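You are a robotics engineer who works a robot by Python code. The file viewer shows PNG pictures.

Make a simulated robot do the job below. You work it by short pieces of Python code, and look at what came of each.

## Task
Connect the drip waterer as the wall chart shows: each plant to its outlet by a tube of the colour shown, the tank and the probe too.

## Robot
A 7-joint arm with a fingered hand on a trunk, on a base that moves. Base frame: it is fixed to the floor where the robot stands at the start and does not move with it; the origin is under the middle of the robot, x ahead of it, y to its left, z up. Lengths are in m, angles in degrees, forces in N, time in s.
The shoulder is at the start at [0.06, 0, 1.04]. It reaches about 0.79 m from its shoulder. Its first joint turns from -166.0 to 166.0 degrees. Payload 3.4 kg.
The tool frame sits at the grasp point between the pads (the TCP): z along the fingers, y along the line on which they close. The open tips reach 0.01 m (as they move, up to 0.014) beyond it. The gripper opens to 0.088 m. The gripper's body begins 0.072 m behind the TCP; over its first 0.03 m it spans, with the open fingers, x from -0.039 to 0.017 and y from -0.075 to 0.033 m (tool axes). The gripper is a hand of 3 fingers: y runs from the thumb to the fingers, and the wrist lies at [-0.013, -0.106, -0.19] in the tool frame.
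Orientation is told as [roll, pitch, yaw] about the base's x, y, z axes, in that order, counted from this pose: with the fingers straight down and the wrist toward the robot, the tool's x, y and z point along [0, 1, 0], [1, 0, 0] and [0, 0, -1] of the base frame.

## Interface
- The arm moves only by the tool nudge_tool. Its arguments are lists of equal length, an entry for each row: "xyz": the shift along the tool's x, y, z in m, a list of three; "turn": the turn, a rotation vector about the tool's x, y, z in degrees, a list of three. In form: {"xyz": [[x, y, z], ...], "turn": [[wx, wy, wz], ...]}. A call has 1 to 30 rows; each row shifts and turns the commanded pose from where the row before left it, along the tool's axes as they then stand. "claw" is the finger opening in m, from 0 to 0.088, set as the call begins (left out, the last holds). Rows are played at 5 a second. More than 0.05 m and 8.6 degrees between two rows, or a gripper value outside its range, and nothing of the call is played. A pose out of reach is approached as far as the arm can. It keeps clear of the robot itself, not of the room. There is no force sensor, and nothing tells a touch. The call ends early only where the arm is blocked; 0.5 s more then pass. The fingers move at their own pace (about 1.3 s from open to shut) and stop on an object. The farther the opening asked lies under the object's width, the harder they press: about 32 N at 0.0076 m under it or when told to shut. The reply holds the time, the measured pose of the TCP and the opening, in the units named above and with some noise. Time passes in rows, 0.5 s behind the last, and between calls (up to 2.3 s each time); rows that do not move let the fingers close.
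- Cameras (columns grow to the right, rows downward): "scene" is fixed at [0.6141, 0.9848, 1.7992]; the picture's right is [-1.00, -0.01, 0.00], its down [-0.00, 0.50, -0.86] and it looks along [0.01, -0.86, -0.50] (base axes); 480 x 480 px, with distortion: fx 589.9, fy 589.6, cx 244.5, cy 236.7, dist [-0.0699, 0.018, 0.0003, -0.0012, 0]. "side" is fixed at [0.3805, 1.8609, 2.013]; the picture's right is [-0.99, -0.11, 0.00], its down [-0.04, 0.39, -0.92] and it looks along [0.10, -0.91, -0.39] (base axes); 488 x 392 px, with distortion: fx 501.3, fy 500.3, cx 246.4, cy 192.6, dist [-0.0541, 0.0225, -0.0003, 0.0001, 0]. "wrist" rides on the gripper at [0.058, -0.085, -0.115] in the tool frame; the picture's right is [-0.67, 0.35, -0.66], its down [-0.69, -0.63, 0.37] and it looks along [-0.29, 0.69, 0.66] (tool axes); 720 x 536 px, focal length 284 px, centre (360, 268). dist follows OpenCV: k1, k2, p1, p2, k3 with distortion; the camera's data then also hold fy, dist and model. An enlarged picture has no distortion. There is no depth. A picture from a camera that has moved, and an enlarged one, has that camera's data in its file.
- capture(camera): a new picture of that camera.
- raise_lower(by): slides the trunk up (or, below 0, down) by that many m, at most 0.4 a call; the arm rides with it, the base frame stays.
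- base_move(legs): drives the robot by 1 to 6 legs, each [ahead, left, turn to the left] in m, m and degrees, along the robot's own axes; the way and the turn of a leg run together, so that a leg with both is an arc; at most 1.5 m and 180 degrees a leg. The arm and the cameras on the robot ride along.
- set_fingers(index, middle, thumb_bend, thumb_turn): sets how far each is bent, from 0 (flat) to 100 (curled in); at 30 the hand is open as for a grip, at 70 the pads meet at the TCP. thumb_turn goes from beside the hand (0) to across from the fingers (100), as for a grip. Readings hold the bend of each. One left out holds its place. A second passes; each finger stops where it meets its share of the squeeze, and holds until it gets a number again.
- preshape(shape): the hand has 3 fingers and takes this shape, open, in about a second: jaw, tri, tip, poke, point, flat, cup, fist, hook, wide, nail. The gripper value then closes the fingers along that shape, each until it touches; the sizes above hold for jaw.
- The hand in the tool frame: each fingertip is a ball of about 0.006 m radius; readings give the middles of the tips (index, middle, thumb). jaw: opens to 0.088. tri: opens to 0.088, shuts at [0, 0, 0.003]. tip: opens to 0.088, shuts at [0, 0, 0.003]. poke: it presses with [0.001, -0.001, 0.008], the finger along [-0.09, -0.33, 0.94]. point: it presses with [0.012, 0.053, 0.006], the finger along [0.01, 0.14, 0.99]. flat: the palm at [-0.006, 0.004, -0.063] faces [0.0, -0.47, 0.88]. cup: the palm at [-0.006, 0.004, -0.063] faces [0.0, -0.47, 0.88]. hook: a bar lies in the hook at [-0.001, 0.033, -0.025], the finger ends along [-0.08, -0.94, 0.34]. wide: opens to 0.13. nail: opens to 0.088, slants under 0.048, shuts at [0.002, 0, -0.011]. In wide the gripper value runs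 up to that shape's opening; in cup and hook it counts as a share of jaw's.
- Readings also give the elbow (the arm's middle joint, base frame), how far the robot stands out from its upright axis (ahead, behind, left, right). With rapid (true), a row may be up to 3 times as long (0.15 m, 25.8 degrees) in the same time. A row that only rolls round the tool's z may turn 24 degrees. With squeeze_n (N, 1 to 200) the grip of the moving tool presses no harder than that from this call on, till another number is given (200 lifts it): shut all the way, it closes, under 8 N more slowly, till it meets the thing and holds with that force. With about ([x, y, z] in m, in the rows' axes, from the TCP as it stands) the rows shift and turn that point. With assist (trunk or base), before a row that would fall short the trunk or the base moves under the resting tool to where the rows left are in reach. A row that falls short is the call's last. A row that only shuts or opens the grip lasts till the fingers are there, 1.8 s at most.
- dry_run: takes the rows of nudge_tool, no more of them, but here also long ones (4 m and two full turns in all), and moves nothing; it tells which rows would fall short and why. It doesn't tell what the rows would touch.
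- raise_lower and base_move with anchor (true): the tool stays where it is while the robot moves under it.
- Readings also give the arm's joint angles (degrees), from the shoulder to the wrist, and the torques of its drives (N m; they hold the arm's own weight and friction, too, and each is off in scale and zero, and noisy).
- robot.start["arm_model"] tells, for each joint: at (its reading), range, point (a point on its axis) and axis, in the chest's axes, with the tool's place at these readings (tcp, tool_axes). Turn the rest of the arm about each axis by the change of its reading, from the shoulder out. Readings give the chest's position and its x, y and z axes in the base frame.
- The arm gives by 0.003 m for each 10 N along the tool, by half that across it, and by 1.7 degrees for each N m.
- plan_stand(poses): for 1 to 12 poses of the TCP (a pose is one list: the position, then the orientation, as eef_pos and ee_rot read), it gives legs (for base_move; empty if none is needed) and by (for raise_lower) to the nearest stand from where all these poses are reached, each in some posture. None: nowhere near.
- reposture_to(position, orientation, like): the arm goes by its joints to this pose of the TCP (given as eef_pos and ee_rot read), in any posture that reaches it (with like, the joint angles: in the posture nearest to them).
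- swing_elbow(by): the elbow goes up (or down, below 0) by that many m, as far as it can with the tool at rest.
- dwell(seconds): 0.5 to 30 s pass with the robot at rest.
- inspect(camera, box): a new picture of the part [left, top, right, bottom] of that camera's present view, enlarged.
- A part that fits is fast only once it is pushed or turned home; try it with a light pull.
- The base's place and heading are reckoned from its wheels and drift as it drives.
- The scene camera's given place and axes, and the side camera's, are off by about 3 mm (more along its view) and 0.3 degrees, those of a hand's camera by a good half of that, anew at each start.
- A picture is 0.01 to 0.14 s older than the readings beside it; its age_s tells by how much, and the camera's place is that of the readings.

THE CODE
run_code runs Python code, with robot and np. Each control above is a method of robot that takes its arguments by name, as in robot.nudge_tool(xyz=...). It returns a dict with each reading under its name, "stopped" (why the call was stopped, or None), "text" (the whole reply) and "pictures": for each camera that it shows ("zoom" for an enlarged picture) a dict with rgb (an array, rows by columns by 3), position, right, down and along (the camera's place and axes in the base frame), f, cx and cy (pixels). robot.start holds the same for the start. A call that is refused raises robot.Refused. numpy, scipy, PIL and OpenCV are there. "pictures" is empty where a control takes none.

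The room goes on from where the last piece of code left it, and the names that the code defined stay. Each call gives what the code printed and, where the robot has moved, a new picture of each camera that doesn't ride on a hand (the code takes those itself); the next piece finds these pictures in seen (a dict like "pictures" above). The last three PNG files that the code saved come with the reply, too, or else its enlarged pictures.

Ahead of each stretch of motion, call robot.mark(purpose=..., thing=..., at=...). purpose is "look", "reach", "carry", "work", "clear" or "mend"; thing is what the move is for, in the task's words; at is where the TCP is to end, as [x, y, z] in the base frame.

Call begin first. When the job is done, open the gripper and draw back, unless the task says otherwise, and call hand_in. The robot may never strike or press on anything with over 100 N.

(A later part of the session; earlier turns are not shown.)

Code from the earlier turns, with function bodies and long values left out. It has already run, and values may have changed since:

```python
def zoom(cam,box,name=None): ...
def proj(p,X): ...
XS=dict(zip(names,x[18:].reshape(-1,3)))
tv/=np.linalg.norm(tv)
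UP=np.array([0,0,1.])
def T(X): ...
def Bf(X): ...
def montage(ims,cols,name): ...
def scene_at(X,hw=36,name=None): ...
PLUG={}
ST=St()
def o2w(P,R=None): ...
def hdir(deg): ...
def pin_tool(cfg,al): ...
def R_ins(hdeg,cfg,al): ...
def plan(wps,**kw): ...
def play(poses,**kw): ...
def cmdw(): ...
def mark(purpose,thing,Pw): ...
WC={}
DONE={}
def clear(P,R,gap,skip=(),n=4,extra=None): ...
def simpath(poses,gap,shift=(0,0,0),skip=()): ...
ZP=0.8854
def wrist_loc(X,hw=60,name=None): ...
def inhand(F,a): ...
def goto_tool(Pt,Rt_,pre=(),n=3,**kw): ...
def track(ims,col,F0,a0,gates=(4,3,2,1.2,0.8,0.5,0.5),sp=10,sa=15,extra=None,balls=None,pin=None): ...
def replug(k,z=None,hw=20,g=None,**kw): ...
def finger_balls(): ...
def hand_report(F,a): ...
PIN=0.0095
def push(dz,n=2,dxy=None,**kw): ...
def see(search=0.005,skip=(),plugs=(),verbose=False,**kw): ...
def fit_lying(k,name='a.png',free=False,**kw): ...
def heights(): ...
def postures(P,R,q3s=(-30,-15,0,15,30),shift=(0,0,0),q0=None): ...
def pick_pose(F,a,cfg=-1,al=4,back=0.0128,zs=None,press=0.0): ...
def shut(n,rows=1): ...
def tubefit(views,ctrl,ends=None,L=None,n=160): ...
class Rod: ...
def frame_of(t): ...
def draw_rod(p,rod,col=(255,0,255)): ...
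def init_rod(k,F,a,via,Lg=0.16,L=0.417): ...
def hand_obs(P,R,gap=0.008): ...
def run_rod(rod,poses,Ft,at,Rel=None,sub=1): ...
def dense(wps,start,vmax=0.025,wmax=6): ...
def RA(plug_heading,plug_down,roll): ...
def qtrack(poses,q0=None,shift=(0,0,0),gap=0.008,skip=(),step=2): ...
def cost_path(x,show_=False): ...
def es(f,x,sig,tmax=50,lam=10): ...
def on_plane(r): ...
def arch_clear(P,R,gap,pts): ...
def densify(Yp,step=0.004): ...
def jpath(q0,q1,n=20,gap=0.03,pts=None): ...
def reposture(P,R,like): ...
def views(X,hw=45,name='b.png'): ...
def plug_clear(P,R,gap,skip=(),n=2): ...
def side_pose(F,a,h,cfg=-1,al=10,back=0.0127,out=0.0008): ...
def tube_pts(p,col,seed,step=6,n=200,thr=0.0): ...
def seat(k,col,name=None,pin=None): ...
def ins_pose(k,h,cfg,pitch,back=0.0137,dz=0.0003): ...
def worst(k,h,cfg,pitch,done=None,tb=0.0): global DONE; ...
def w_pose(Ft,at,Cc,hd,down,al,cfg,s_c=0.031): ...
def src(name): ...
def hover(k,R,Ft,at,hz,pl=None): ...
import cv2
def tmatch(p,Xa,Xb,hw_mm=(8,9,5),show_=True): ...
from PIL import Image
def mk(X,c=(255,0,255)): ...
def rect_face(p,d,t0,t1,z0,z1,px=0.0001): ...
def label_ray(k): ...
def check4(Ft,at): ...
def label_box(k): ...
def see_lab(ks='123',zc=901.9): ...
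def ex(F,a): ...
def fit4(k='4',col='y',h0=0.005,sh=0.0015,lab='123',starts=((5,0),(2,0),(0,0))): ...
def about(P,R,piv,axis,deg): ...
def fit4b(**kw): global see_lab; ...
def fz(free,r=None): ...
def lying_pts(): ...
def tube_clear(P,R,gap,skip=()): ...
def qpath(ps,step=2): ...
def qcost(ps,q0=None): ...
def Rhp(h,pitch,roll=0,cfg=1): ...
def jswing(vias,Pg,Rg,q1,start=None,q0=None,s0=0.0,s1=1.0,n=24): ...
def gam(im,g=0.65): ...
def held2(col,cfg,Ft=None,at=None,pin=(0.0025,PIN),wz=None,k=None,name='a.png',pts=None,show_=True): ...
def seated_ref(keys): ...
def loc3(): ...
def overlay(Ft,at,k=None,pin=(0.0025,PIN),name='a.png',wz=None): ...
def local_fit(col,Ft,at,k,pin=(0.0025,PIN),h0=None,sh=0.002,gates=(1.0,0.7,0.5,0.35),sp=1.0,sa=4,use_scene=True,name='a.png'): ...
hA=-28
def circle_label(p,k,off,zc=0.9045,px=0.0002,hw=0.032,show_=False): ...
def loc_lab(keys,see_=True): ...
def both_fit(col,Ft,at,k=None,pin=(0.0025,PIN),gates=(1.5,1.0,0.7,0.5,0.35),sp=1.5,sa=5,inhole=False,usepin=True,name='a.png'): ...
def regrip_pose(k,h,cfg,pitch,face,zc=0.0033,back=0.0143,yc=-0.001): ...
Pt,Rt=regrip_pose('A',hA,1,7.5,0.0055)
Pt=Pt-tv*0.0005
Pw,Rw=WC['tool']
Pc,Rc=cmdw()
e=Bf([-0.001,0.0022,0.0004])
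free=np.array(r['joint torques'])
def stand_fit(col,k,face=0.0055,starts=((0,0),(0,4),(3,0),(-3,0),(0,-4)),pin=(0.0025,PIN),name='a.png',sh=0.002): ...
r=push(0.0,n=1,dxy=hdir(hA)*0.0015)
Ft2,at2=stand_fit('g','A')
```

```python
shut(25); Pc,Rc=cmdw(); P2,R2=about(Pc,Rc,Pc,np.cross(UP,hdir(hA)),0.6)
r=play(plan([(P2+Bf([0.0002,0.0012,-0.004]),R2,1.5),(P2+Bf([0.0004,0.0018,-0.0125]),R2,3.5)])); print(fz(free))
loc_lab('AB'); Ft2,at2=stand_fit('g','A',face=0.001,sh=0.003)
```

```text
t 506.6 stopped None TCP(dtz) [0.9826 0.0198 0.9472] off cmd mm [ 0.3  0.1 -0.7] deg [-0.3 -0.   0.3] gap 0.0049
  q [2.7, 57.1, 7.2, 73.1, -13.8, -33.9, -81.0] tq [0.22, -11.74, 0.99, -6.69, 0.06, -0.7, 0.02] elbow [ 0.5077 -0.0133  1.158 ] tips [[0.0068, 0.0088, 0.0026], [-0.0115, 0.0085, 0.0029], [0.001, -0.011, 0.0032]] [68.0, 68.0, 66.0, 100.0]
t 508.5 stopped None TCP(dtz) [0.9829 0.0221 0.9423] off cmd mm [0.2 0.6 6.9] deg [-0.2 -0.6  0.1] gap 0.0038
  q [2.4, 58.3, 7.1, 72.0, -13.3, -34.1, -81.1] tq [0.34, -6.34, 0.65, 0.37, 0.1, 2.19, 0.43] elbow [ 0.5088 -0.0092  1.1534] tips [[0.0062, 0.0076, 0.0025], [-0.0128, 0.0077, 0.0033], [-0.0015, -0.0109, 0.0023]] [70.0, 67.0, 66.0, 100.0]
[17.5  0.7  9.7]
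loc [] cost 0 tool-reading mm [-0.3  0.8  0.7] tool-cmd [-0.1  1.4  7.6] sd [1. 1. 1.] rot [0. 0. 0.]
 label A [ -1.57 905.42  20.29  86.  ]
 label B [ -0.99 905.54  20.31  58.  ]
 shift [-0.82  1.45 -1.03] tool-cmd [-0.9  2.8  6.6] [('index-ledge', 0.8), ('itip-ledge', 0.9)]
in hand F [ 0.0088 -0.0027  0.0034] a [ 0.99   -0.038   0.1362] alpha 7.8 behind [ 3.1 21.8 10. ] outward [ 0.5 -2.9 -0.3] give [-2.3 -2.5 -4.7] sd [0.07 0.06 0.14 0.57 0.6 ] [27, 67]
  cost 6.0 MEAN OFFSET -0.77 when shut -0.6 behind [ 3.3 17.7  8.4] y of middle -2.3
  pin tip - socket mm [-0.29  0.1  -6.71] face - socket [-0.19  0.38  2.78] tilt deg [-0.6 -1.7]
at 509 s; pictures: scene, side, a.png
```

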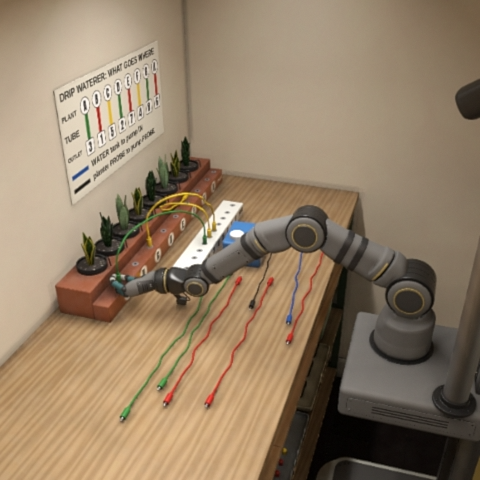

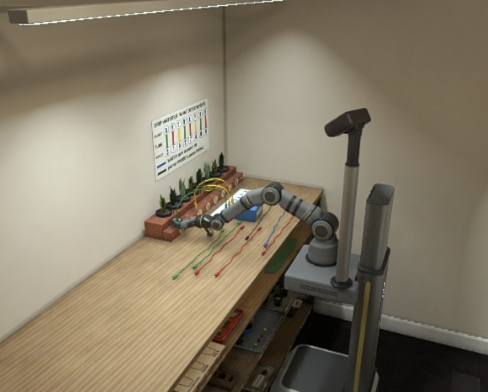

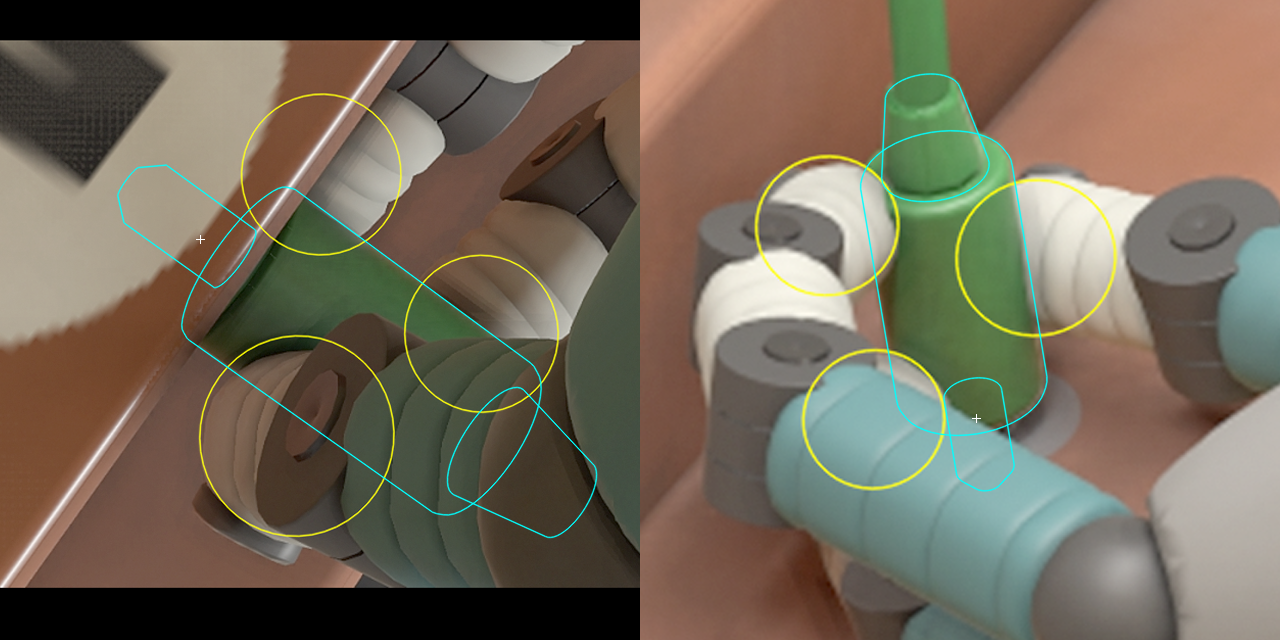

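```python
Pc,Rc=cmdw(); P2,R2=about(Pc,Rc,Pc,np.cross(UP,hdir(hA)),0.5)
r=play(plan([(P2+Bf([0.0,-0.0003,-0.005]),R2,2.5)])); print(fz(free))
loc_lab('AB'); Ft2,at2=stand_fit('g','A',face=0.001,sh=0.003)
```

```text
t 509.4 stopped None TCP(dtz) [0.9834 0.0206 0.94  ] off cmd mm [ 0.7 -0.7  9.6] deg [-0.1 -0.8  0.1] gap 0.0043
  q [2.5, 58.6, 7.2, 71.7, -13.5, -33.9, -80.6] tq [0.47, -1.86, 0.22, 3.29, 0.07, 3.74, 0.56] elbow [ 0.5139 -0.0093  1.1498] tips [[0.0063, 0.0081, 0.0033], [-0.0122, 0.0086, 0.0021], [-0.0015, -0.0109, 0.0023]] [70.0, 68.0, 66.0, 100.0]
[16.2  0.7 16.7]
loc [] cost 0 tool-reading mm [-0.7  0.1  1.1] tool-cmd [ 0.  -0.5 10.7] sd [1. 1. 1.] rot [0. 0. 0.]
 label A [ -3.18 904.52  20.26  88.  ]
 label B [ -2.53 904.34  20.3   57.  ]
 shift [-0.94  3.02 -0.1 ] tool-cmd [-0.9  2.5 10.6] [('itip-ledge', -0.1), ('index-ledge', -0.1)]
in hand F [ 0.0104 -0.0027  0.0035] a [ 0.9886 -0.0234  0.1489] alpha 8.6 behind [ 4.3 22.8 11.7] outward [-0.4 -1.9 -0.5] give [-1.7 -1.5 -4.9] sd [0.07 0.06 0.17 0.5  0.56] [29, 63]
  cost 5.8 MEAN OFFSET -0.84 when shut -0.77 behind [ 4.9 19.2  9.9] y of middle -2.5
  pin tip - socket mm [-0.2  -0.27 -9.32] face - socket [-0.24 -0.14  0.18] tilt deg [ 0.3 -0.8]
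at 509 s; pictures: scene, side, a.png
```

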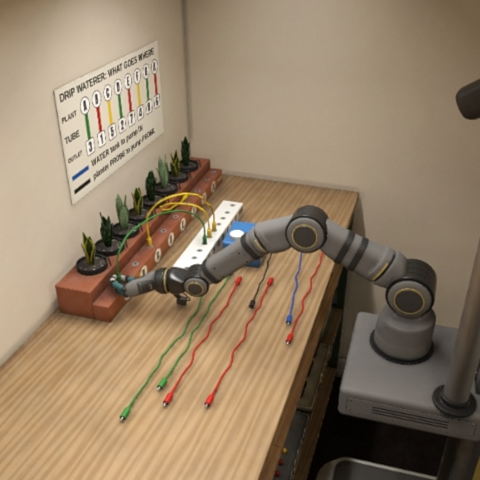

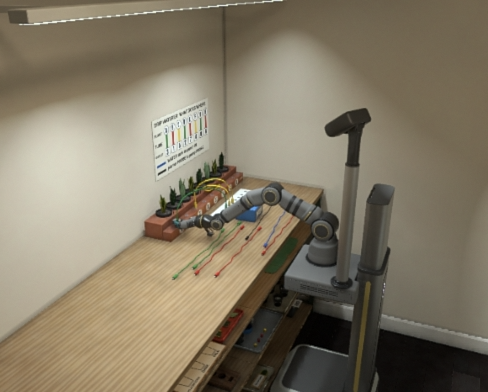

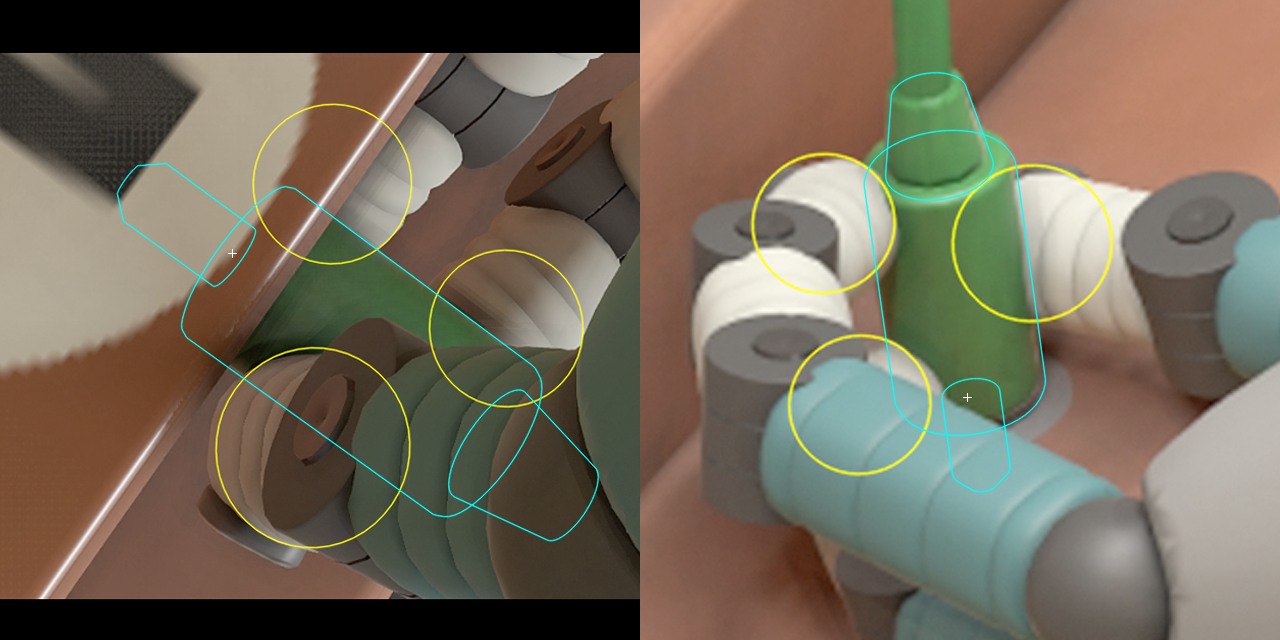

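```python
montage([seat('A','g'),seat('3','g'),seat('4','y'),seat('C','y')],4,'a.png')
ims=[]
for k in ('A','C','3','4','5'):
    p=scene_at(XS[k]+UP*0.004,5); ims.append(gam(p['rgb'],0.7))
Image.fromarray(np.hstack(ims)).save('b.png')
```

```text
A face - socket [-0.15 -0.1  -0.04] tilt [-0.1  0.2] [61] [0.11 0.34 0.26 0.53 0.58]
3 face - socket [-0.04  0.01 -0.23] tilt [ 2.9 -0.4] [144] [0.06 0.35 0.22 0.55 0.46]
4 face - socket [ 0.04 -0.   -0.76] tilt [-0.8  0.1] [99] [0.08 0.35 0.22 0.59 0.53]
C face - socket [ 0.09 -0.04  1.  ] tilt [-1.8 -0.1] [146] [0.08 0.35 0.23 0.53 0.51]
at 509 s; pictures: a.png
```

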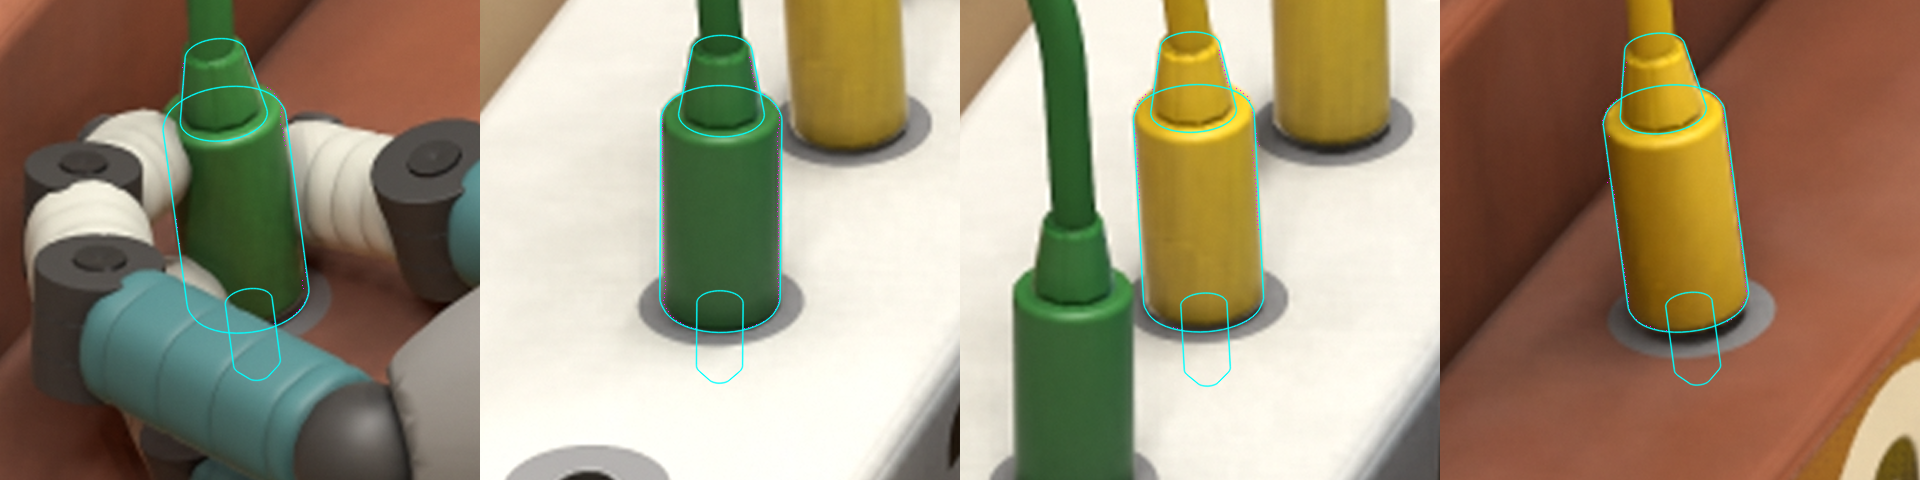

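```python
r=push(-0.0145,n=3.5,squeeze_n=20); print(fz(free))
montage([seat('A','g')]+[cv2.resize(replug(k),(480,480)) for k in ('g1b','g2b','r1b')],4,'a.png')
```

```text
t 510.7 stopped None TCP(dtz) [0.9821 0.0207 0.9411] off cmd mm [-0.6 -0.5 -3.8] deg [-0.1  0.2  0. ] gap 0.0043
  q [2.5, 57.2, 7.1, 72.8, -13.6, -32.6, -80.4] tq [-0.44, -14.24, 1.85, -8.17, -0.17, -1.65, 0.1] elbow [ 0.5071 -0.0116  1.1554] tips [[0.0063, 0.0081, 0.0033], [-0.0109, 0.0051, 0.003], [0.002, -0.013, 0.0032]] [69.0, 70.0, 66.0, 100.0]
[ 3.  -1.1 -4. ]
A face - socket [-0.43 -0.05  0.71] tilt [5.7 0.3] [62] [0.12 0.36 0.31 0.51 0.59]
g1b [ 0.7896 -0.0849  0.8854] yaw -77.2 pitch 0.0 [8] 0.0
g2b [ 0.742  -0.1884  0.8854] yaw -90.5 pitch 0.0 [41] 3.2
r1b [ 0.7101 -0.1499  0.8853] yaw -90.4 pitch -0.3 [120] 7.3
at 511 s; pictures: scene, side, a.png
```

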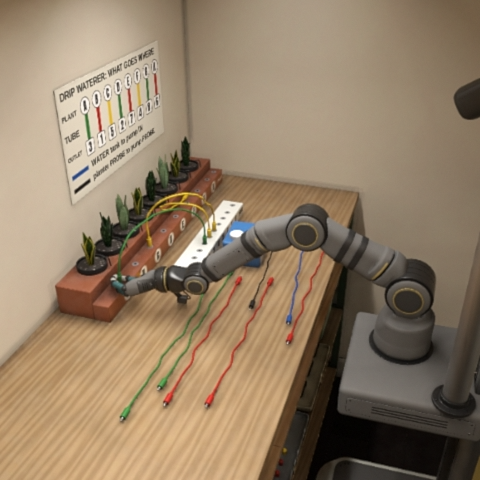

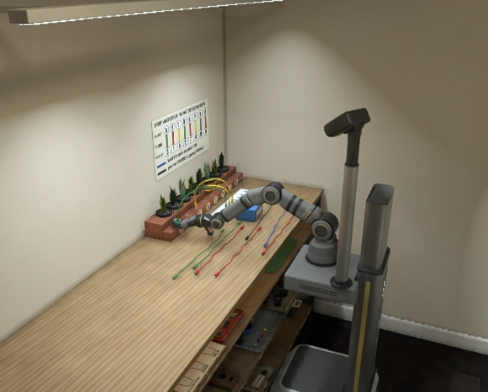

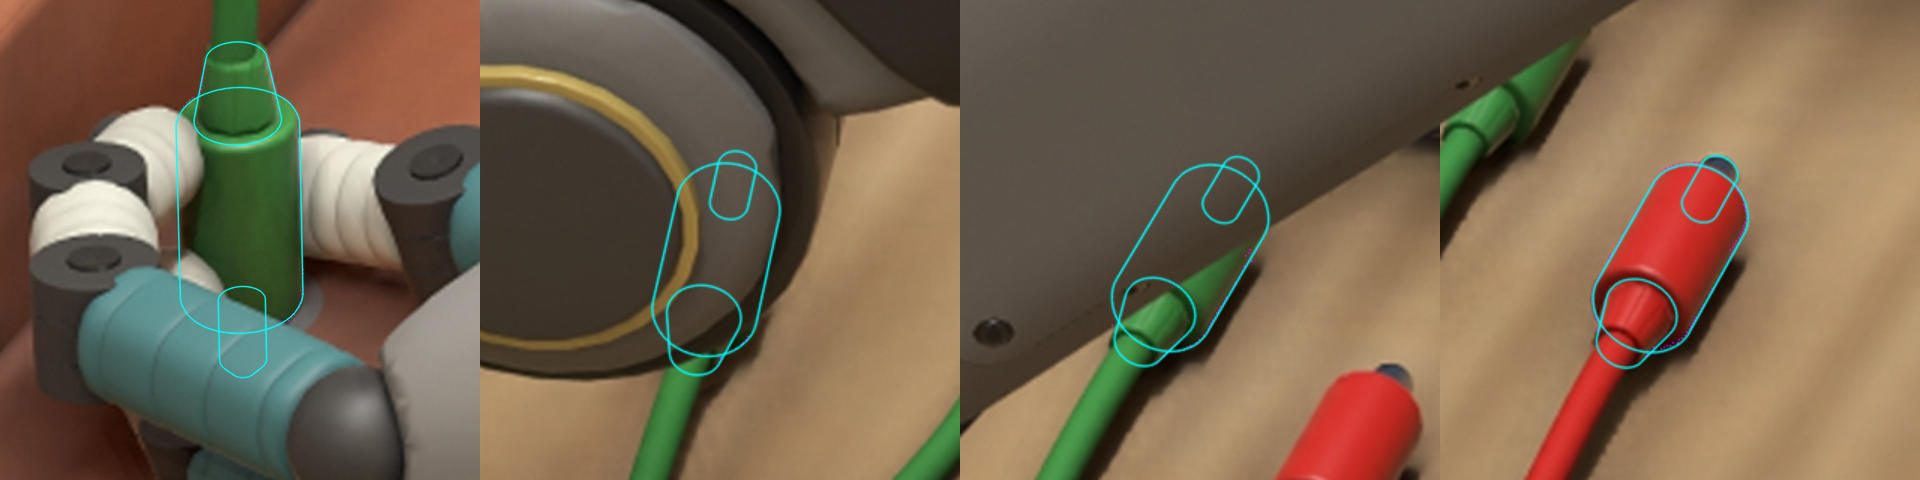

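```python
PLUG['g1b']=(Bf([0.7876,-0.085,ZP]),hdir(-81.2)); PLUG['g2b']=(Bf([0.7422,-0.1873,ZP]),hdir(-90)); DONE['A']='g'
print(src('tube3d')); print(src('curve')); print(src('tubefit')); print(src('tube_pts'))
p1=zoom('scene',[95,165,255,325]); p2=zoom('side',[160,165,270,253])
Image.fromarray(p1['rgb']).resize((960,960),Image.LANCZOS).save('a.png'); Image.fromarray(p2['rgb']).resize((p2['rgb'].shape[1]*2,p2['rgb'].shape[0]*2),Image.LANCZOS).save('b.png')
```

```text
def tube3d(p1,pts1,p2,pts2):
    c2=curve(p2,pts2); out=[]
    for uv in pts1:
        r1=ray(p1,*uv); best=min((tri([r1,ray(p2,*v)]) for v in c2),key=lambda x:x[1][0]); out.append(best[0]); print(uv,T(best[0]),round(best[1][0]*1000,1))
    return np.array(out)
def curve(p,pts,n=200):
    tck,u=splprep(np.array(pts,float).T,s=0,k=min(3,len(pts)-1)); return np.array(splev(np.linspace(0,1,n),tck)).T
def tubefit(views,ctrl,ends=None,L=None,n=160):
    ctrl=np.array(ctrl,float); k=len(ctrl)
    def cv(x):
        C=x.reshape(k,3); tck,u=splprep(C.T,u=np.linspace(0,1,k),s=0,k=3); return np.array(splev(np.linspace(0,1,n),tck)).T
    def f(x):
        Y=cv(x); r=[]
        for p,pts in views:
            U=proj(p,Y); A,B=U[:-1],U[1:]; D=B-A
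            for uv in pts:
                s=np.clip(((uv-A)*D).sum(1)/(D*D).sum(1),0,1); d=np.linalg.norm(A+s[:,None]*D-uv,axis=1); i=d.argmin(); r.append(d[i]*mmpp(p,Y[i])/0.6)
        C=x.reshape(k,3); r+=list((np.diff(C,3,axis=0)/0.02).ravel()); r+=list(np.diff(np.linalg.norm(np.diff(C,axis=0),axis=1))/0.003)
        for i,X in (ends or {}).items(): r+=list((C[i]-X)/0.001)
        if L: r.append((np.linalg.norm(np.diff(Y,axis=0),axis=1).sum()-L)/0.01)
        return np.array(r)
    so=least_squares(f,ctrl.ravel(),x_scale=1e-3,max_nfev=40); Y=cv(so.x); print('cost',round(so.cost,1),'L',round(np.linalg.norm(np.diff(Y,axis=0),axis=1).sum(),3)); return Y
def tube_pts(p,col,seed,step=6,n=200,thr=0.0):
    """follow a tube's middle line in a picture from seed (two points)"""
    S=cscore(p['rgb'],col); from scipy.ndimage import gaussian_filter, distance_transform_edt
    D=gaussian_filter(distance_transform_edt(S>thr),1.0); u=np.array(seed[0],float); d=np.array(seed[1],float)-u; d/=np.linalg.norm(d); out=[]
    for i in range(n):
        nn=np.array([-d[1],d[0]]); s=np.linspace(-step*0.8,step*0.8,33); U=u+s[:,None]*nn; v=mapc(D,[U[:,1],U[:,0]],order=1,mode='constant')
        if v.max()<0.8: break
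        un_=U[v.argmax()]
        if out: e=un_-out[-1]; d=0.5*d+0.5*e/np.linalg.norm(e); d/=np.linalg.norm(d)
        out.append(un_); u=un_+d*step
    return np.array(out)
at 511 s; pictures: a.png, b.png
```

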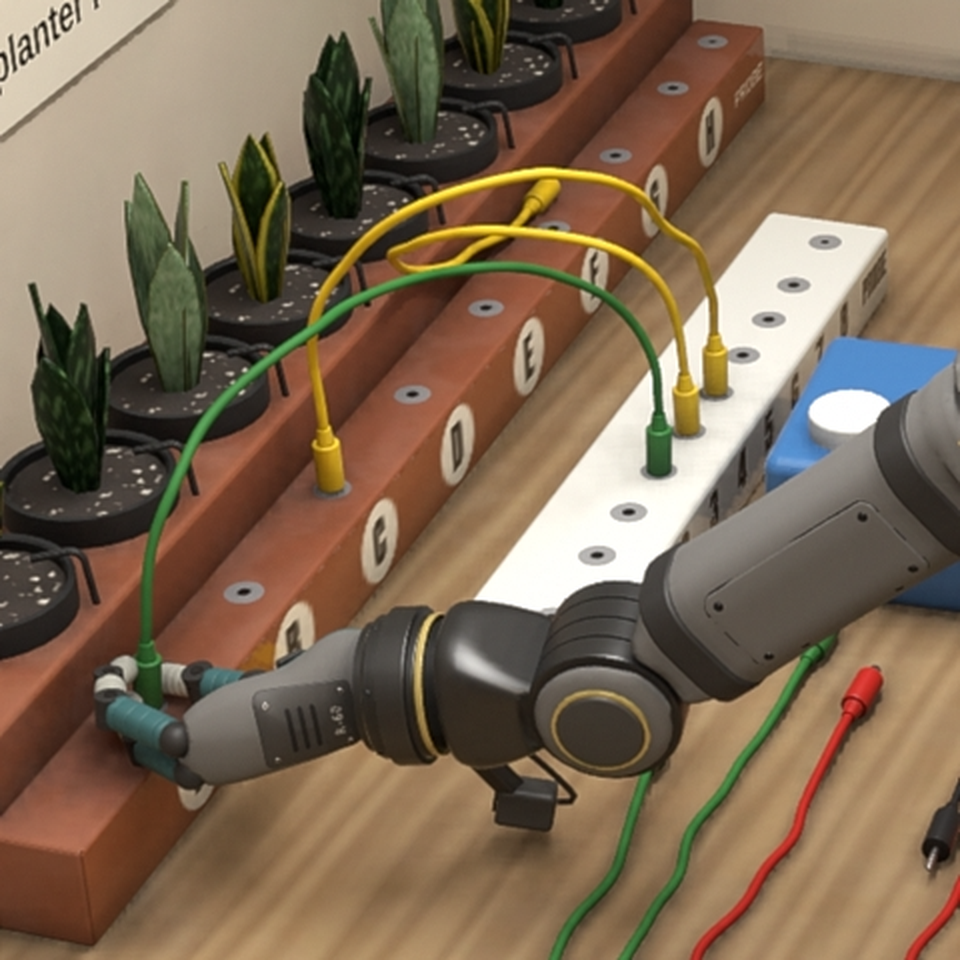

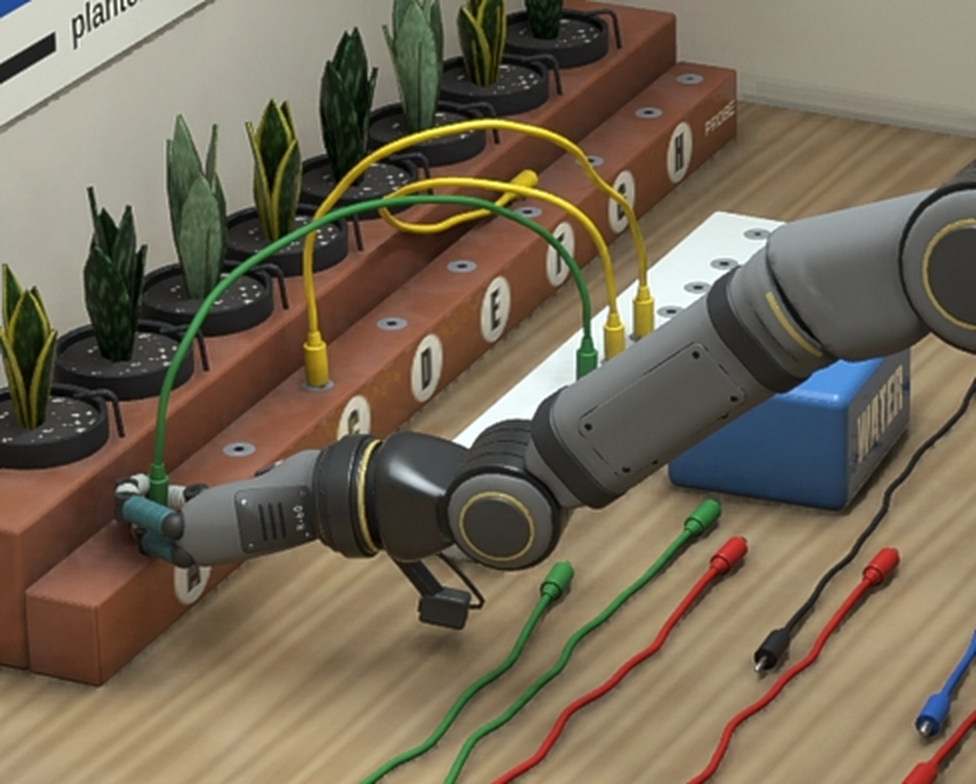

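```python
S_={'g3':[(659,415),(655,365),(630,315),(580,280),(510,267),(440,274),(370,297),(310,333),(240,385),(190,450),(158,525),(147,590),(147,645)],
'y2':[(686,375),(680,325),(655,275),(600,243),(520,231),(450,233),(405,245),(390,257),(410,269),(450,262),(500,236),(525,213)],
'y1':[(714,340),(712,290),(697,250),(665,225),(635,190),(560,173),(480,183),(400,217),(340,275),(314,330),(322,425)]}
D_={'g3':[(586,340),(583,295),(560,248),(510,213),(440,199),(370,204),(310,228),(240,270),(190,335),(163,410),(157,465)],
'y2':[(613,318),(607,268),(585,222),(540,195),(460,181),(410,188),(385,207),(395,225),(420,230),(470,215),(505,195)],
'y1':[(644,288),(640,245),(622,205),(595,180),(570,145),(500,124),(420,137),(355,172),(315,220),(308,260),(314,335)]}
def arch0(Xa,Xb,n=9,L=0.417):
    from scipy.interpolate import CubicSpline
    best=None
    for m in np.linspace(0.2,1.2,30):
        cs=CubicSpline([0,1],[Xa,Xb],bc_type=((1,UP*m),(1,-UP*m))); Y=cs(np.linspace(0,1,200)); s=np.r_[0,np.cumsum(np.linalg.norm(np.diff(Y,axis=0),axis=1))]
        if best is None or abs(s[-1]-L)<best[0]: best=(abs(s[-1]-L),np.array([np.interp(np.linspace(0,s[-1],n),s,Y[:,i]) for i in range(3)]).T)
    return best[1]
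TUBE={}; top=lambda k:XS[k]+UP*0.032; Fy,ay=PLUG['y2b']
init={'g3':arch0(top('3'),top('A')),'y1':arch0(top('5'),top('C')),'y2':np.array([Bf(x) for x in([.845,-.283,.952],[.853,-.28,1.0],[.89,-.275,1.03],[.94,-.27,1.03],[.985,-.275,1.01],[.995,-.31,.98],[.99,-.355,.955],[.995,-.40,.943],T(Fy-0.032*ay))])}
for k in S_:
    c=init[k]; TUBE[k]=tubefit([(p1,np.array(S_[k])/2-0.25),(p2,np.array(D_[k])/2-0.25)],c,ends={0:c[0],len(c)-1:c[-1]},L=0.417); print(k); print(np.round(T(TUBE[k][::16]),3).tolist())
def tubes_clear(P,R,gap=0.008): return [(k,)+arch_clear(P,R,gap,Y) for k,Y in TUBE.items()]
for k,hs,p in(('D',(-25,-15,-5,5,15),10),('C',(-25,-15,0,15),10),('B',(-35,-20,-5),5),('2',(-50,-40,-30),5),('1',(-50,-30,-10),5)):
    for h in hs: print(k,h,worst(k,h,-1,p),tubes_clear(*ins_pose(k,h,-1,p)))
```

```text
cost 74.1 L 0.439
g3
[[0.844, -0.243, 0.951], [0.855, -0.262, 0.985], [0.886, -0.273, 1.006], [0.918, -0.258, 1.02], [0.94, -0.222, 1.032], [0.951, -0.181, 1.042], [0.963, -0.138, 1.044], [0.979, -0.094, 1.037], [0.989, -0.052, 1.02], [0.988, -0.013, 0.992]]
cost 158.8 L 0.409
y2
[[0.844, -0.282, 0.95], [0.857, -0.304, 0.982], [0.886, -0.33, 0.991], [0.923, -0.339, 0.995], [0.963, -0.333, 0.998], [1.001, -0.331, 0.988], [1.028, -0.348, 0.965], [1.042, -0.377, 0.942], [1.045, -0.415, 0.922], [1.031, -0.447, 0.916]]
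cost 128.3 L 0.405
y1
[[0.843, -0.323, 0.951], [0.836, -0.287, 0.964], [0.822, -0.273, 0.995], [0.827, -0.266, 1.028], [0.852, -0.269, 1.053], [0.883, -0.276, 1.066], [0.919, -0.259, 1.067], [0.953, -0.23, 1.062], [0.977, -0.199, 1.044], [0.988, -0.176, 1.008]]
D -25 (('flange-pump', -0.5), ('wrist-g1b', 50.8), np.float64(0.59)) [('g3', 'cam', np.float64(30.6)), ('y2', 'palm', np.float64(55.5)), ('y1', 'thumb', np.float64(44.7))]
D -15 (('flange-pump', -0.5), ('wrist-g1b', 40.3), np.float64(0.566)) [('g3', 'palm', np.float64(31.8)), ('y2', 'palm', np.float64(45.9)), ('y1', 'thumb', np.float64(52.2))]
D -5 (('flange-pump', -0.5), ('wrist-g1b', 47.9), np.float64(0.55)) [('g3', 'flange', np.float64(10.7)), ('y2', 'palm', np.float64(40.1)), ('y1', 'palm', np.float64(50.1))]
D 5 (('flange-plug3', -16.9), ('wrist-g2b', 37.0), np.float64(0.542)) [('g3', 'flange', np.float64(-13.3)), ('y2', 'flange', np.float64(25.3)), ('y1', 'flange', np.float64(28.6))]
D 15 (('flange-tube3', -38.1), ('wrist-g2b', 36.5), np.float64(0.544)) [('g3', 'flange', np.float64(-36.1)), ('y2', 'flange', np.float64(1.5)), ('y1', 'flange', np.float64(5.6))]
C -25 (('ttip-plugC', -2.1), ('wrist-g1b', 75.7), np.float64(0.584)) [('g3', 'cam', np.float64(54.6)), ('y2', 'mid', np.float64(121.8)), ('y1', 'itip', np.float64(6.4))]
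C -15 (('ttip-plugC', -1.6), ('wrist-g1b', 49.2), np.float64(0.556)) [('g3', 'index', np.float64(68.9)), ('y2', 'mid', np.float64(114.4)), ('y1', 'itip', np.float64(6.5))]
C 0 (('ttip-plugC', -1.4), ('wrist-g1b', 28.7), np.float64(0.526)) [('g3', 'index', np.float64(63.6)), ('y2', 'palm', np.float64(98.8)), ('y1', 'itip', np.float64(6.8))]
C 15 (('ttip-plugC', -2.0), ('wrist-g1b', 37.4), np.float64(0.515)) [('g3', 'index', np.float64(56.2)), ('y2', 'palm', np.float64(85.3)), ('y1', 'itip', np.float64(7.1))]
B -35 (('ttip-box', 9.9), ('palm-g1b', 115.6), np.float64(0.63)) [('g3', 'thumb', np.float64(32.5)), ('y2', 'mid', np.float64(204.7)), ('y1', 'mid', np.float64(76.0))]
B -20 (('ttip-box', 12.7), ('flange-g1b', 98.9), np.float64(0.578)) [('g3', 'thumb', np.float64(42.7)), ('y2', 'mid', np.float64(196.8)), ('y1', 'mid', np.float64(70.3))]
B -5 (('palm-pump', 7.2), ('flange-g1b', 67.0), np.float64(0.536)) [('g3', 'thumb', np.float64(51.3)), ('y2', 'mid', np.float64(189.6)), ('y1', 'mid', np.float64(60.9))]
2 -50 (('flange-pump', -13.2), ('flange-g1b', 9.7), np.float64(0.539)) [('g3', 'itip', np.float64(26.3)), ('y2', 'itip', np.float64(63.9)), ('y1', 'itip', np.float64(69.1))]
2 -40 (('mid-tank', 1.6), ('flange-g1b', 5.8), np.float64(0.503)) [('g3', 'itip', np.float64(24.7)), ('y2', 'itip', np.float64(62.3)), ('y1', 'index', np.float64(65.8))]
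2 -30 (('mid-tank', -1.8), ('flange-g1b', 12.4), np.float64(0.469)) [('g3', 'itip', np.float64(23.2)), ('y2', 'mid', np.float64(58.9)), ('y1', 'index', np.float64(62.4))]
1 -50 (('palm-pump', 6.6), ('palm-g1b', 18.8), np.float64(0.542)) [('g3', 'itip', np.float64(65.1)), ('y2', 'itip', np.float64(103.6)), ('y1', 'itip', np.float64(106.2))]
1 -30 (('wrist-table', 14.9), ('flange-g1b', 12.0), np.float64(0.47)) [('g3', 'mid', np.float64(60.3)), ('y2', 'mid', np.float64(96.5)), ('y1', 'index', np.float64(99.1))]
1 -10 (('wrist-table', 14.9), ('wrist-ka', 9.2), np.float64(0.414)) [('g3', 'mid', np.float64(52.0)), ('y2', 'mid', np.float64(85.0)), ('y1', 'index', np.float64(87.9))]
at 511 s; pictures: none, as the robot has not moved
```

```python
obs2={'B':(239,450),'D':(391,324),'E':(461,266),'F':(526,212),'H':(647,113),'PP':(688,79),'7':(698,287),'8':(724,264),'PR':(758,234)}
obs1={'B':(243,592),'D':(412,394),'E':(486,308),'G':(615,156),'H':(673,89),'1':(597,555),'2':(628,512),'7':(768,319),'8':(793,285),'PR':(824,242)}
e2=np.array([np.array(v)/2-0.25-proj(p2,XS[k]) for k,v in obs2.items()]); e1=np.array([np.array(v)/2-0.25-proj(p1,XS[k]) for k,v in obs1.items()]); print(e1.mean(0),e1.std(0),e2.mean(0),e2.std(0))
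init={'g3':arch0(top('3'),top('A')),'y1':arch0(top('5'),top('C')),'y2':np.array([Bf(x) for x in([.845,-.283,.952],[.853,-.28,1.0],[.89,-.275,1.03],[.94,-.27,1.03],[.985,-.275,1.01],[.995,-.31,.98],[.99,-.355,.955],[.995,-.40,.943],T(Fy-0.032*ay))])}
for k in S_:
    c=init[k]; TUBE[k]=tubefit([(p1,np.array(S_[k])/2-0.25-e1.mean(0)),(p2,np.array(D_[k])/2-0.25-e2.mean(0))],c,ends={0:c[0],len(c)-1:c[-1]},L=0.417); print(k); print(np.round(T(TUBE[k][::16]),3).tolist())
for k,hs,p in(('D',(-25,-15,-10,-5),10),('C',(-25,-15,0,15),10),('B',(-20,-10,-5),5),('2',(-50,-40,-30),5),('1',(-50,-30,-10),5)):
    for h in hs: print(k,h,tubes_clear(*ins_pose(k,h,-1,p)))
```

```text
[ 1.8048 -7.3366] [0.2024 0.527 ] [0.7488 0.4571] [0.3841 0.1788]
cost 10.8 L 0.419
g3
[[0.845, -0.243, 0.951], [0.853, -0.247, 0.993], [0.869, -0.229, 1.025], [0.887, -0.199, 1.047], [0.905, -0.164, 1.061], [0.921, -0.126, 1.069], [0.938, -0.089, 1.067], [0.957, -0.052, 1.057], [0.972, -0.021, 1.034], [0.98, 0.003, 0.999]]
cost 46.8 L 0.413
y2
[[0.845, -0.282, 0.95], [0.855, -0.289, 0.99], [0.872, -0.273, 1.021], [0.904, -0.254, 1.035], [0.944, -0.251, 1.032], [0.977, -0.269, 1.013], [1.002, -0.292, 0.989], [1.009, -0.325, 0.965], [1.003, -0.363, 0.95], [0.995, -0.404, 0.945]]
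cost 13.0 L 0.424
y1
[[0.844, -0.323, 0.951], [0.847, -0.317, 0.997], [0.85, -0.288, 1.027], [0.851, -0.256, 1.057], [0.859, -0.226, 1.085], [0.884, -0.194, 1.097], [0.917, -0.17, 1.092], [0.948, -0.152, 1.071], [0.97, -0.148, 1.038], [0.981, -0.159, 0.999]]
D -25 [('g3', 'cam', np.float64(23.4)), ('y2', 'itip', np.float64(40.3)), ('y1', 'cam', np.float64(36.1))]
D -15 [('g3', 'cam', np.float64(22.2)), ('y2', 'itip', np.float64(39.1)), ('y1', 'cam', np.float64(50.8))]
D -10 [('g3', 'cam', np.float64(22.1)), ('y2', 'itip', np.float64(38.5)), ('y1', 'cam', np.float64(56.3))]
D -5 [('g3', 'flange', np.float64(10.5)), ('y2', 'itip', np.float64(38.0)), ('y1', 'cam', np.float64(58.7))]
C -25 [('g3', 'cam', np.float64(33.2)), ('y2', 'index', np.float64(90.0)), ('y1', 'itip', np.float64(7.5))]
C -15 [('g3', 'cam', np.float64(48.1)), ('y2', 'index', np.float64(85.3)), ('y1', 'itip', np.float64(7.4))]
C 0 [('g3', 'cam', np.float64(62.5)), ('y2', 'index', np.float64(78.3)), ('y1', 'itip', np.float64(7.4))]
C 15 [('g3', 'flange', np.float64(56.4)), ('y2', 'index', np.float64(68.0)), ('y1', 'itip', np.float64(7.3))]
B -20 [('g3', 'thumb', np.float64(47.2)), ('y2', 'index', np.float64(166.5)), ('y1', 'mid', np.float64(69.8))]
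B -10 [('g3', 'thumb', np.float64(55.1)), ('y2', 'index', np.float64(160.8)), ('y1', 'mid', np.float64(64.9))]
B -5 [('g3', 'thumb', np.float64(59.1)), ('y2', 'index', np.float64(158.3)), ('y1', 'mid', np.float64(61.0))]
2 -50 [('g3', 'itip', np.float64(26.5)), ('y2', 'itip', np.float64(64.0)), ('y1', 'itip', np.float64(104.5))]
2 -40 [('g3', 'itip', np.float64(24.8)), ('y2', 'itip', np.float64(62.4)), ('y1', 'mid', np.float64(101.7))]
2 -30 [('g3', 'itip', np.float64(23.4)), ('y2', 'mid', np.float64(59.2)), ('y1', 'mid', np.float64(97.6))]
1 -50 [('g3', 'itip', np.float64(65.2)), ('y2', 'itip', np.float64(103.7)), ('y1', 'ttip', np.float64(122.7))]
1 -30 [('g3', 'mid', np.float64(60.5)), ('y2', 'mid', np.float64(96.7)), ('y1', 'ttip', np.float64(125.5))]
1 -10 [('g3', 'mid', np.float64(52.3)), ('y2', 'mid', np.float64(85.4)), ('y1', 'index', np.float64(123.0))]
at 511 s; pictures: none, as the robot has not moved
```

```python
F,a=PLUG['g1b']
for al in (2.5,):
    Pq,Rq=pick_pose(F,a,-1,al,back=0.0133,press=-0.0003); print(T(Pq),clear(Pq,Rq,0.022,n=4),plug_clear(Pq,Rq,0.022,skip=('g1b',)),tubes_clear(Pq,Rq))
for q in postures(Pq,Rq)[:4]: print(np.round(q))
Pi,Ri=ins_pose('D',-12,-1,10); print('D',clear(Pi,Ri,0.008,n=6))
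for q in postures(Pi,Ri)[:6]: print(np.round(q))
for p_ in(8,10,12):
    for dz in(0.0055,-0.002): print(p_,dz,clear(*ins_pose('D',-12,-1,p_,dz=dz),0.008,n=3))
```

```text
[ 0.7853 -0.0697  0.8903] [('mid-pump', -1.8), ('mtip-table', 2.0), ('mid-table', 7.3), ('mtip-pump', 10.2)] [('thumb-r1b', 63.5), ('thumb-g2b', 82.6)] [('g3', 'palm', np.float64(145.8)), ('y2', 'palm', np.float64(189.1)), ('y1', 'flange', np.float64(160.7))]
[ 12.  30.   0. 100.  33.  19. -50.]
[ 24.  30.  15. 100.  12.  17. -34.]
[ -1.  30. -15. 100.  49.  22. -61.]
[ 36.  33.  30. 100. -13.  17. -13.]
D [('flange-pump', -0.5), ('mid-ledge', 0.8), ('wrist-pump', 1.2), ('mtip-ledge', 1.3), ('palm-pump', 8.4), ('ttip-ledge', 9.4)]
[   1.   79.  -30.   40.  -84.   31. -152.]
[   6.   76.  -15.   40.  -98.   35. -152.]
[ 12.  76.   0.  40.  70. -40.  26.]
[  12.   76.    0.   40. -110.   40. -154.]
[ 18.  76.  15.  40.  58. -44.  23.]
[ 23.  79.  30.  40.  47. -48.  19.]
8 0.0055 [('wrist-pump', -0.3), ('flange-pump', 0.2), ('mid-ledge', 5.7)]
8 -0.002 [('wrist-pump', -7.7), ('flange-pump', -7.3), ('mid-ledge', -1.8)]
10 0.0055 [('flange-pump', 4.7), ('mid-ledge', 6.0), ('wrist-pump', 6.4)]
10 -0.002 [('flange-pump', -2.8), ('mid-ledge', -1.5), ('wrist-pump', -1.1)]
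12 0.0055 [('mid-ledge', 6.4), ('mtip-ledge', 6.5), ('flange-pump', 9.2)]
12 -0.002 [('mid-ledge', -1.1), ('mtip-ledge', -1.0), ('flange-pump', 1.7)]
at 511 s; pictures: none, as the robot has not moved
```

```python
M=F-0.012*a-hdir(9)*0.002; a2=hdir(-77); Pq,Rq=pick_pose(M+0.012*a2,a2,-1,2.5,back=0.0135,press=-0.0003); print(clear(Pq,Rq,0.024,n=3))
r=push(0.0055,n=1.5); print(fz(free))
Pc,Rc=cmdw(); Ph=Pq+UP*0.014; q1=[q for q in postures(Ph,Rq,q3s=(0,)) if q[5]>0][0]; print(q1)
vias=[(0.06,Pc+UP*0.0015),(0.25,Pc-hdir(hA)*0.035+UP*0.01),(0.6,Bf([0.86,0.01,0.965])),(0.85,Ph+UP*0.03+tv*0.01)]
sw=jswing(vias,Ph,Rq,q1,start=(Pc,Rc),s0=0.22,s1=0.88); sw[0]=sw[0][:2]+(1.5,); sw[-1]=sw[-1][:2]+(1.0,)
ps=plan(sw,vmax=0.035,wmax=7); qc=qcost(ps); sp_=simpath(ps,0.024); print(qc,sp_); print(min([min(tubes_clear(*o2w(*p),0.024),key=lambda x:x[2]) for p in ps[3:]],key=lambda x:x[2]))
if qc[0]<20 and sp_[1][0][1]>-0.5 and len(ps)<=30:
    mark('reach','green tube for plant D and outlet 2',Pq)
    r=play(ps,claw=0.024,squeeze_n=7); free=np.array(r['joint torques'])
    Pw,Rw=see(plugs=('g2b','r1b'),verbose=True); print('tool-target',np.round(T(Pw-Ph)*1000,1),heights())
    F,a=fit_lying('g1b'); montage([seat('A','g')],1,'b.png')
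```

```text
[('mid-pump', 0.9), ('mtip-table', 2.0), ('mid-table', 7.4)]
t 511.5 stopped None TCP(dtz) [0.9822 0.0209 0.9409] off cmd mm [-0.6 -0.4  1.5] deg [-0.2 -0.1  0. ] gap 0.0045
  q [2.4, 57.6, 7.0, 72.5, -13.6, -33.0, -80.4] tq [-0.66, -10.06, 1.47, -4.9, -0.03, -0.09, 0.14] elbow [ 0.5104 -0.007   1.1553] tips [[0.0063, 0.0081, 0.0033], [-0.0092, 0.0075, 0.0025], [0.002, -0.013, 0.0032]] [69.0, 70.0, 66.0, 100.0]
[ 5.8 -0.8  2.2]
[ 12.8092  28.2743   0.      98.8573  35.5619  22.8406 -56.1484]
(np.float64(6.895515426916518), np.float64(243.34098528967388), np.float64(1.8698486625167083), 3.671125335313183e-05, [14, 28, 1, 99, 34, 23, -55]) (19, [('itip-ledge', -1.8), ('index-ledge', -1.5), ('mid-pump', 0.9), ('thumb-ledge', 2.1), ('ttip-ledge', 2.4)], [14, 28, 1, 99, 34, 23, -55], 0.0)
('g3', 'mtip', np.float64(26.5))
at 511 s; pictures: scene, side
```

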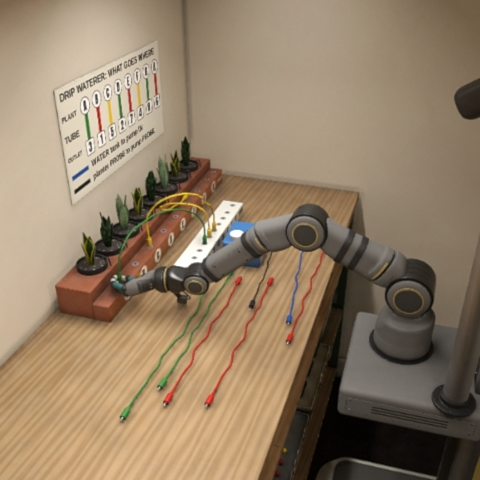

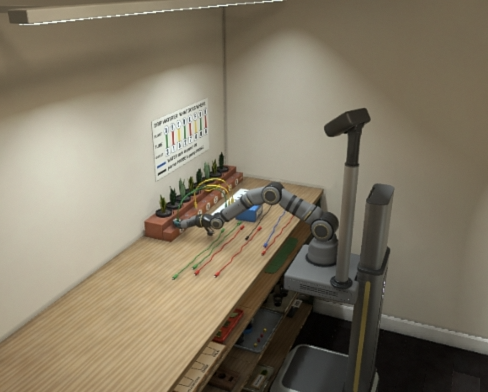

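```python
mark('reach','green tube for plant D and outlet 2',Pq)
r=play(ps,claw=0.024,squeeze_n=7); free=np.array(r['joint torques'])
Pw,Rw=see(plugs=('g2b','r1b'),verbose=True); print('tool-target',np.round(T(Pw-Ph)*1000,1),heights())
F,a=fit_lying('g1b'); montage([seat('A','g')],1,'b.png')
```

```text
t 516.6 stopped None TCP(dtz) [ 0.7829 -0.0694  0.9037] off cmd mm [-0.1  0.5 -0.6] deg [0.1 0.2 0.1] gap 0.0244
  q [13.5, 28.7, 0.8, 98.1, 34.3, 23.2, -55.1] tq [0.5, -9.15, 0.75, -6.86, 0.15, -0.34, 0.01] elbow [ 0.421  -0.0409  1.2571] tips [[0.0052, 0.0183, 0.0037], [-0.0094, 0.0178, 0.0023], [-0.0007, -0.0192, 0.0027]] [59.0, 59.0, 58.0, 100.0]
loc ['B'] cost 0.8 tool-reading mm [-0.4  0.5  0.4] tool-cmd [-0.5  1.  -0.2] sd [1.33 0.86 0.72] rot [-0.01  0.02  0.1 ]
tool-target [-0.5  1.  -0.2] [20.9 22.9 23. ]
g1b moved mm [ 1.3 -0.4 -0.1] deg 0.3 [118] 5.7
A face - socket [-0.35 -0.1   0.28] tilt [4.4 0.4] [142] [0.1  0.35 0.25 0.45 0.53]
at 517 s; pictures: scene, side, a.png, b.png
```

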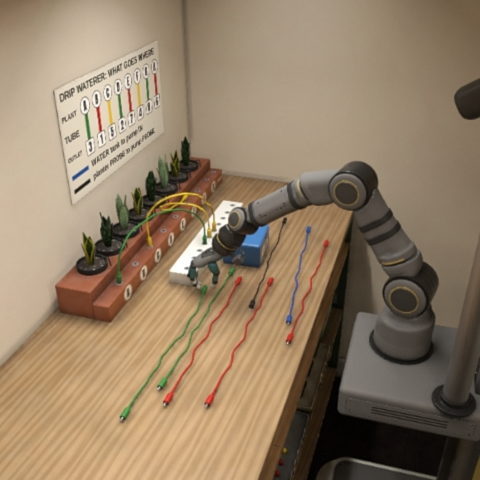

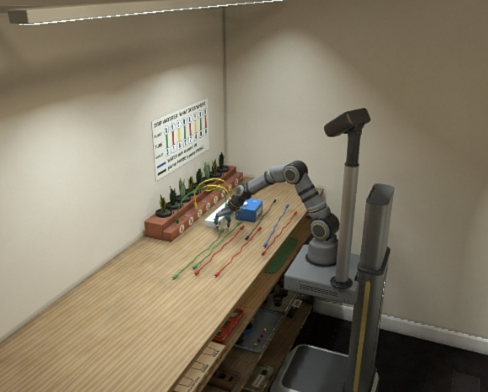

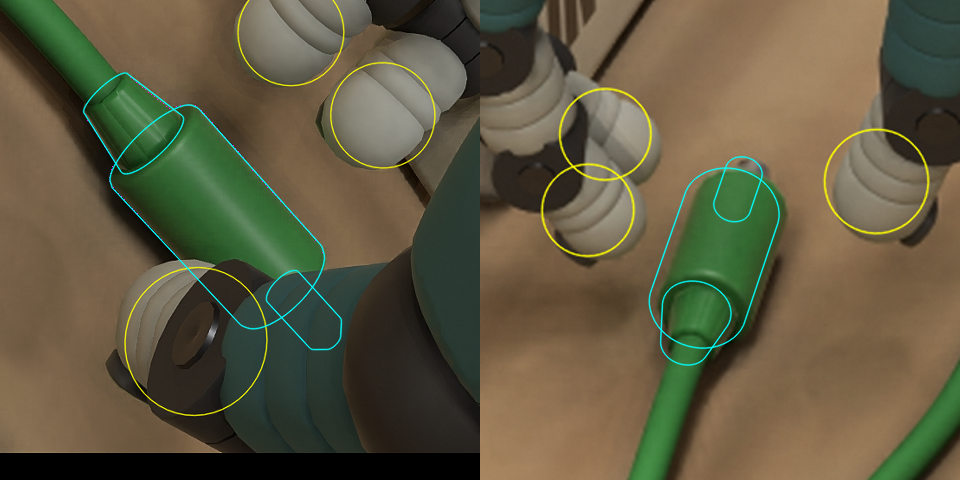

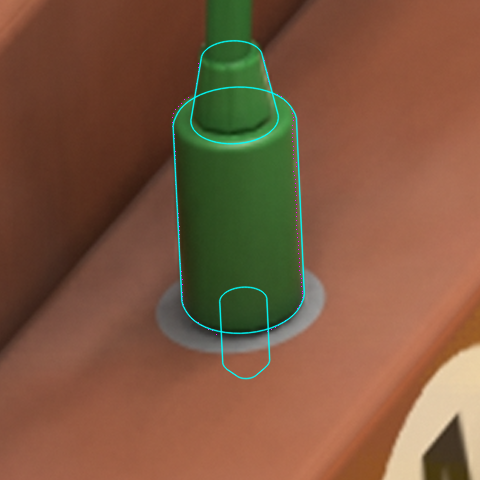

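```python
Pw,Rw=see(plugs=('g1b',),verbose=True)
r=goto_tool(Pq,Rq,pre=[(Pq+UP*0.005,Rq,1)],n=2); print(fz(free))
Pw,Rw=see(plugs=('g1b',),verbose=True); print(heights(),np.round(T(Pw-Pq)*1000,1),inhand(*PLUG['g1b'])); F,a=fit_lying('g1b')
```

```text
g1b 0.169 [103] 5.7 [ 1.4 -3.2 -0. ] 0.7 True
loc ['B', 'pg1b'] cost 1.2 tool-reading mm [-1.5  0.7  0.5] tool-cmd [-1.7  1.2 -0.1] sd [0.61 0.52 0.69] rot [-0.03 -0.04  0.11]
t 518.2 stopped None TCP(dtz) [ 0.785  -0.0719  0.8906] off cmd mm [ 0.3 -0.8  0.2] deg [0.2 0.3 0.2] gap 0.0244
  q [14.8, 30.6, 2.3, 98.1, 35.5, 21.4, -57.1] tq [0.4, -8.4, 0.98, -5.17, 0.11, -0.08, -0.03] elbow [ 0.4296 -0.0434  1.2515] tips [[0.0052, 0.0183, 0.0037], [-0.0094, 0.0178, 0.0023], [-0.0007, -0.0192, 0.0027]] [59.0, 59.0, 58.0, 100.0]
[ 0.9 -0.4  1.7]
g1b 0.157 [112] 9.3 [ 0.7 -1.8  0. ] 0.4 True
loc ['B', 'pg1b'] cost 1.5 tool-reading mm [-1.8  1.6 -0.4] tool-cmd [-1.5  0.8 -0.2] sd [0.65 0.54 0.66] rot [-0.05 -0.07  0.12]
[7.  9.1 9. ] [ 0.2 -0.4 -0.1] (array([-0.0151,  0.0011,  0.0054]), array([-0.9963, -0.0742,  0.043 ]))
g1b moved mm [ 0.1 -0.   0.1] deg 0.4 [121] 6.8
at 518 s; pictures: scene, side, a.png
```

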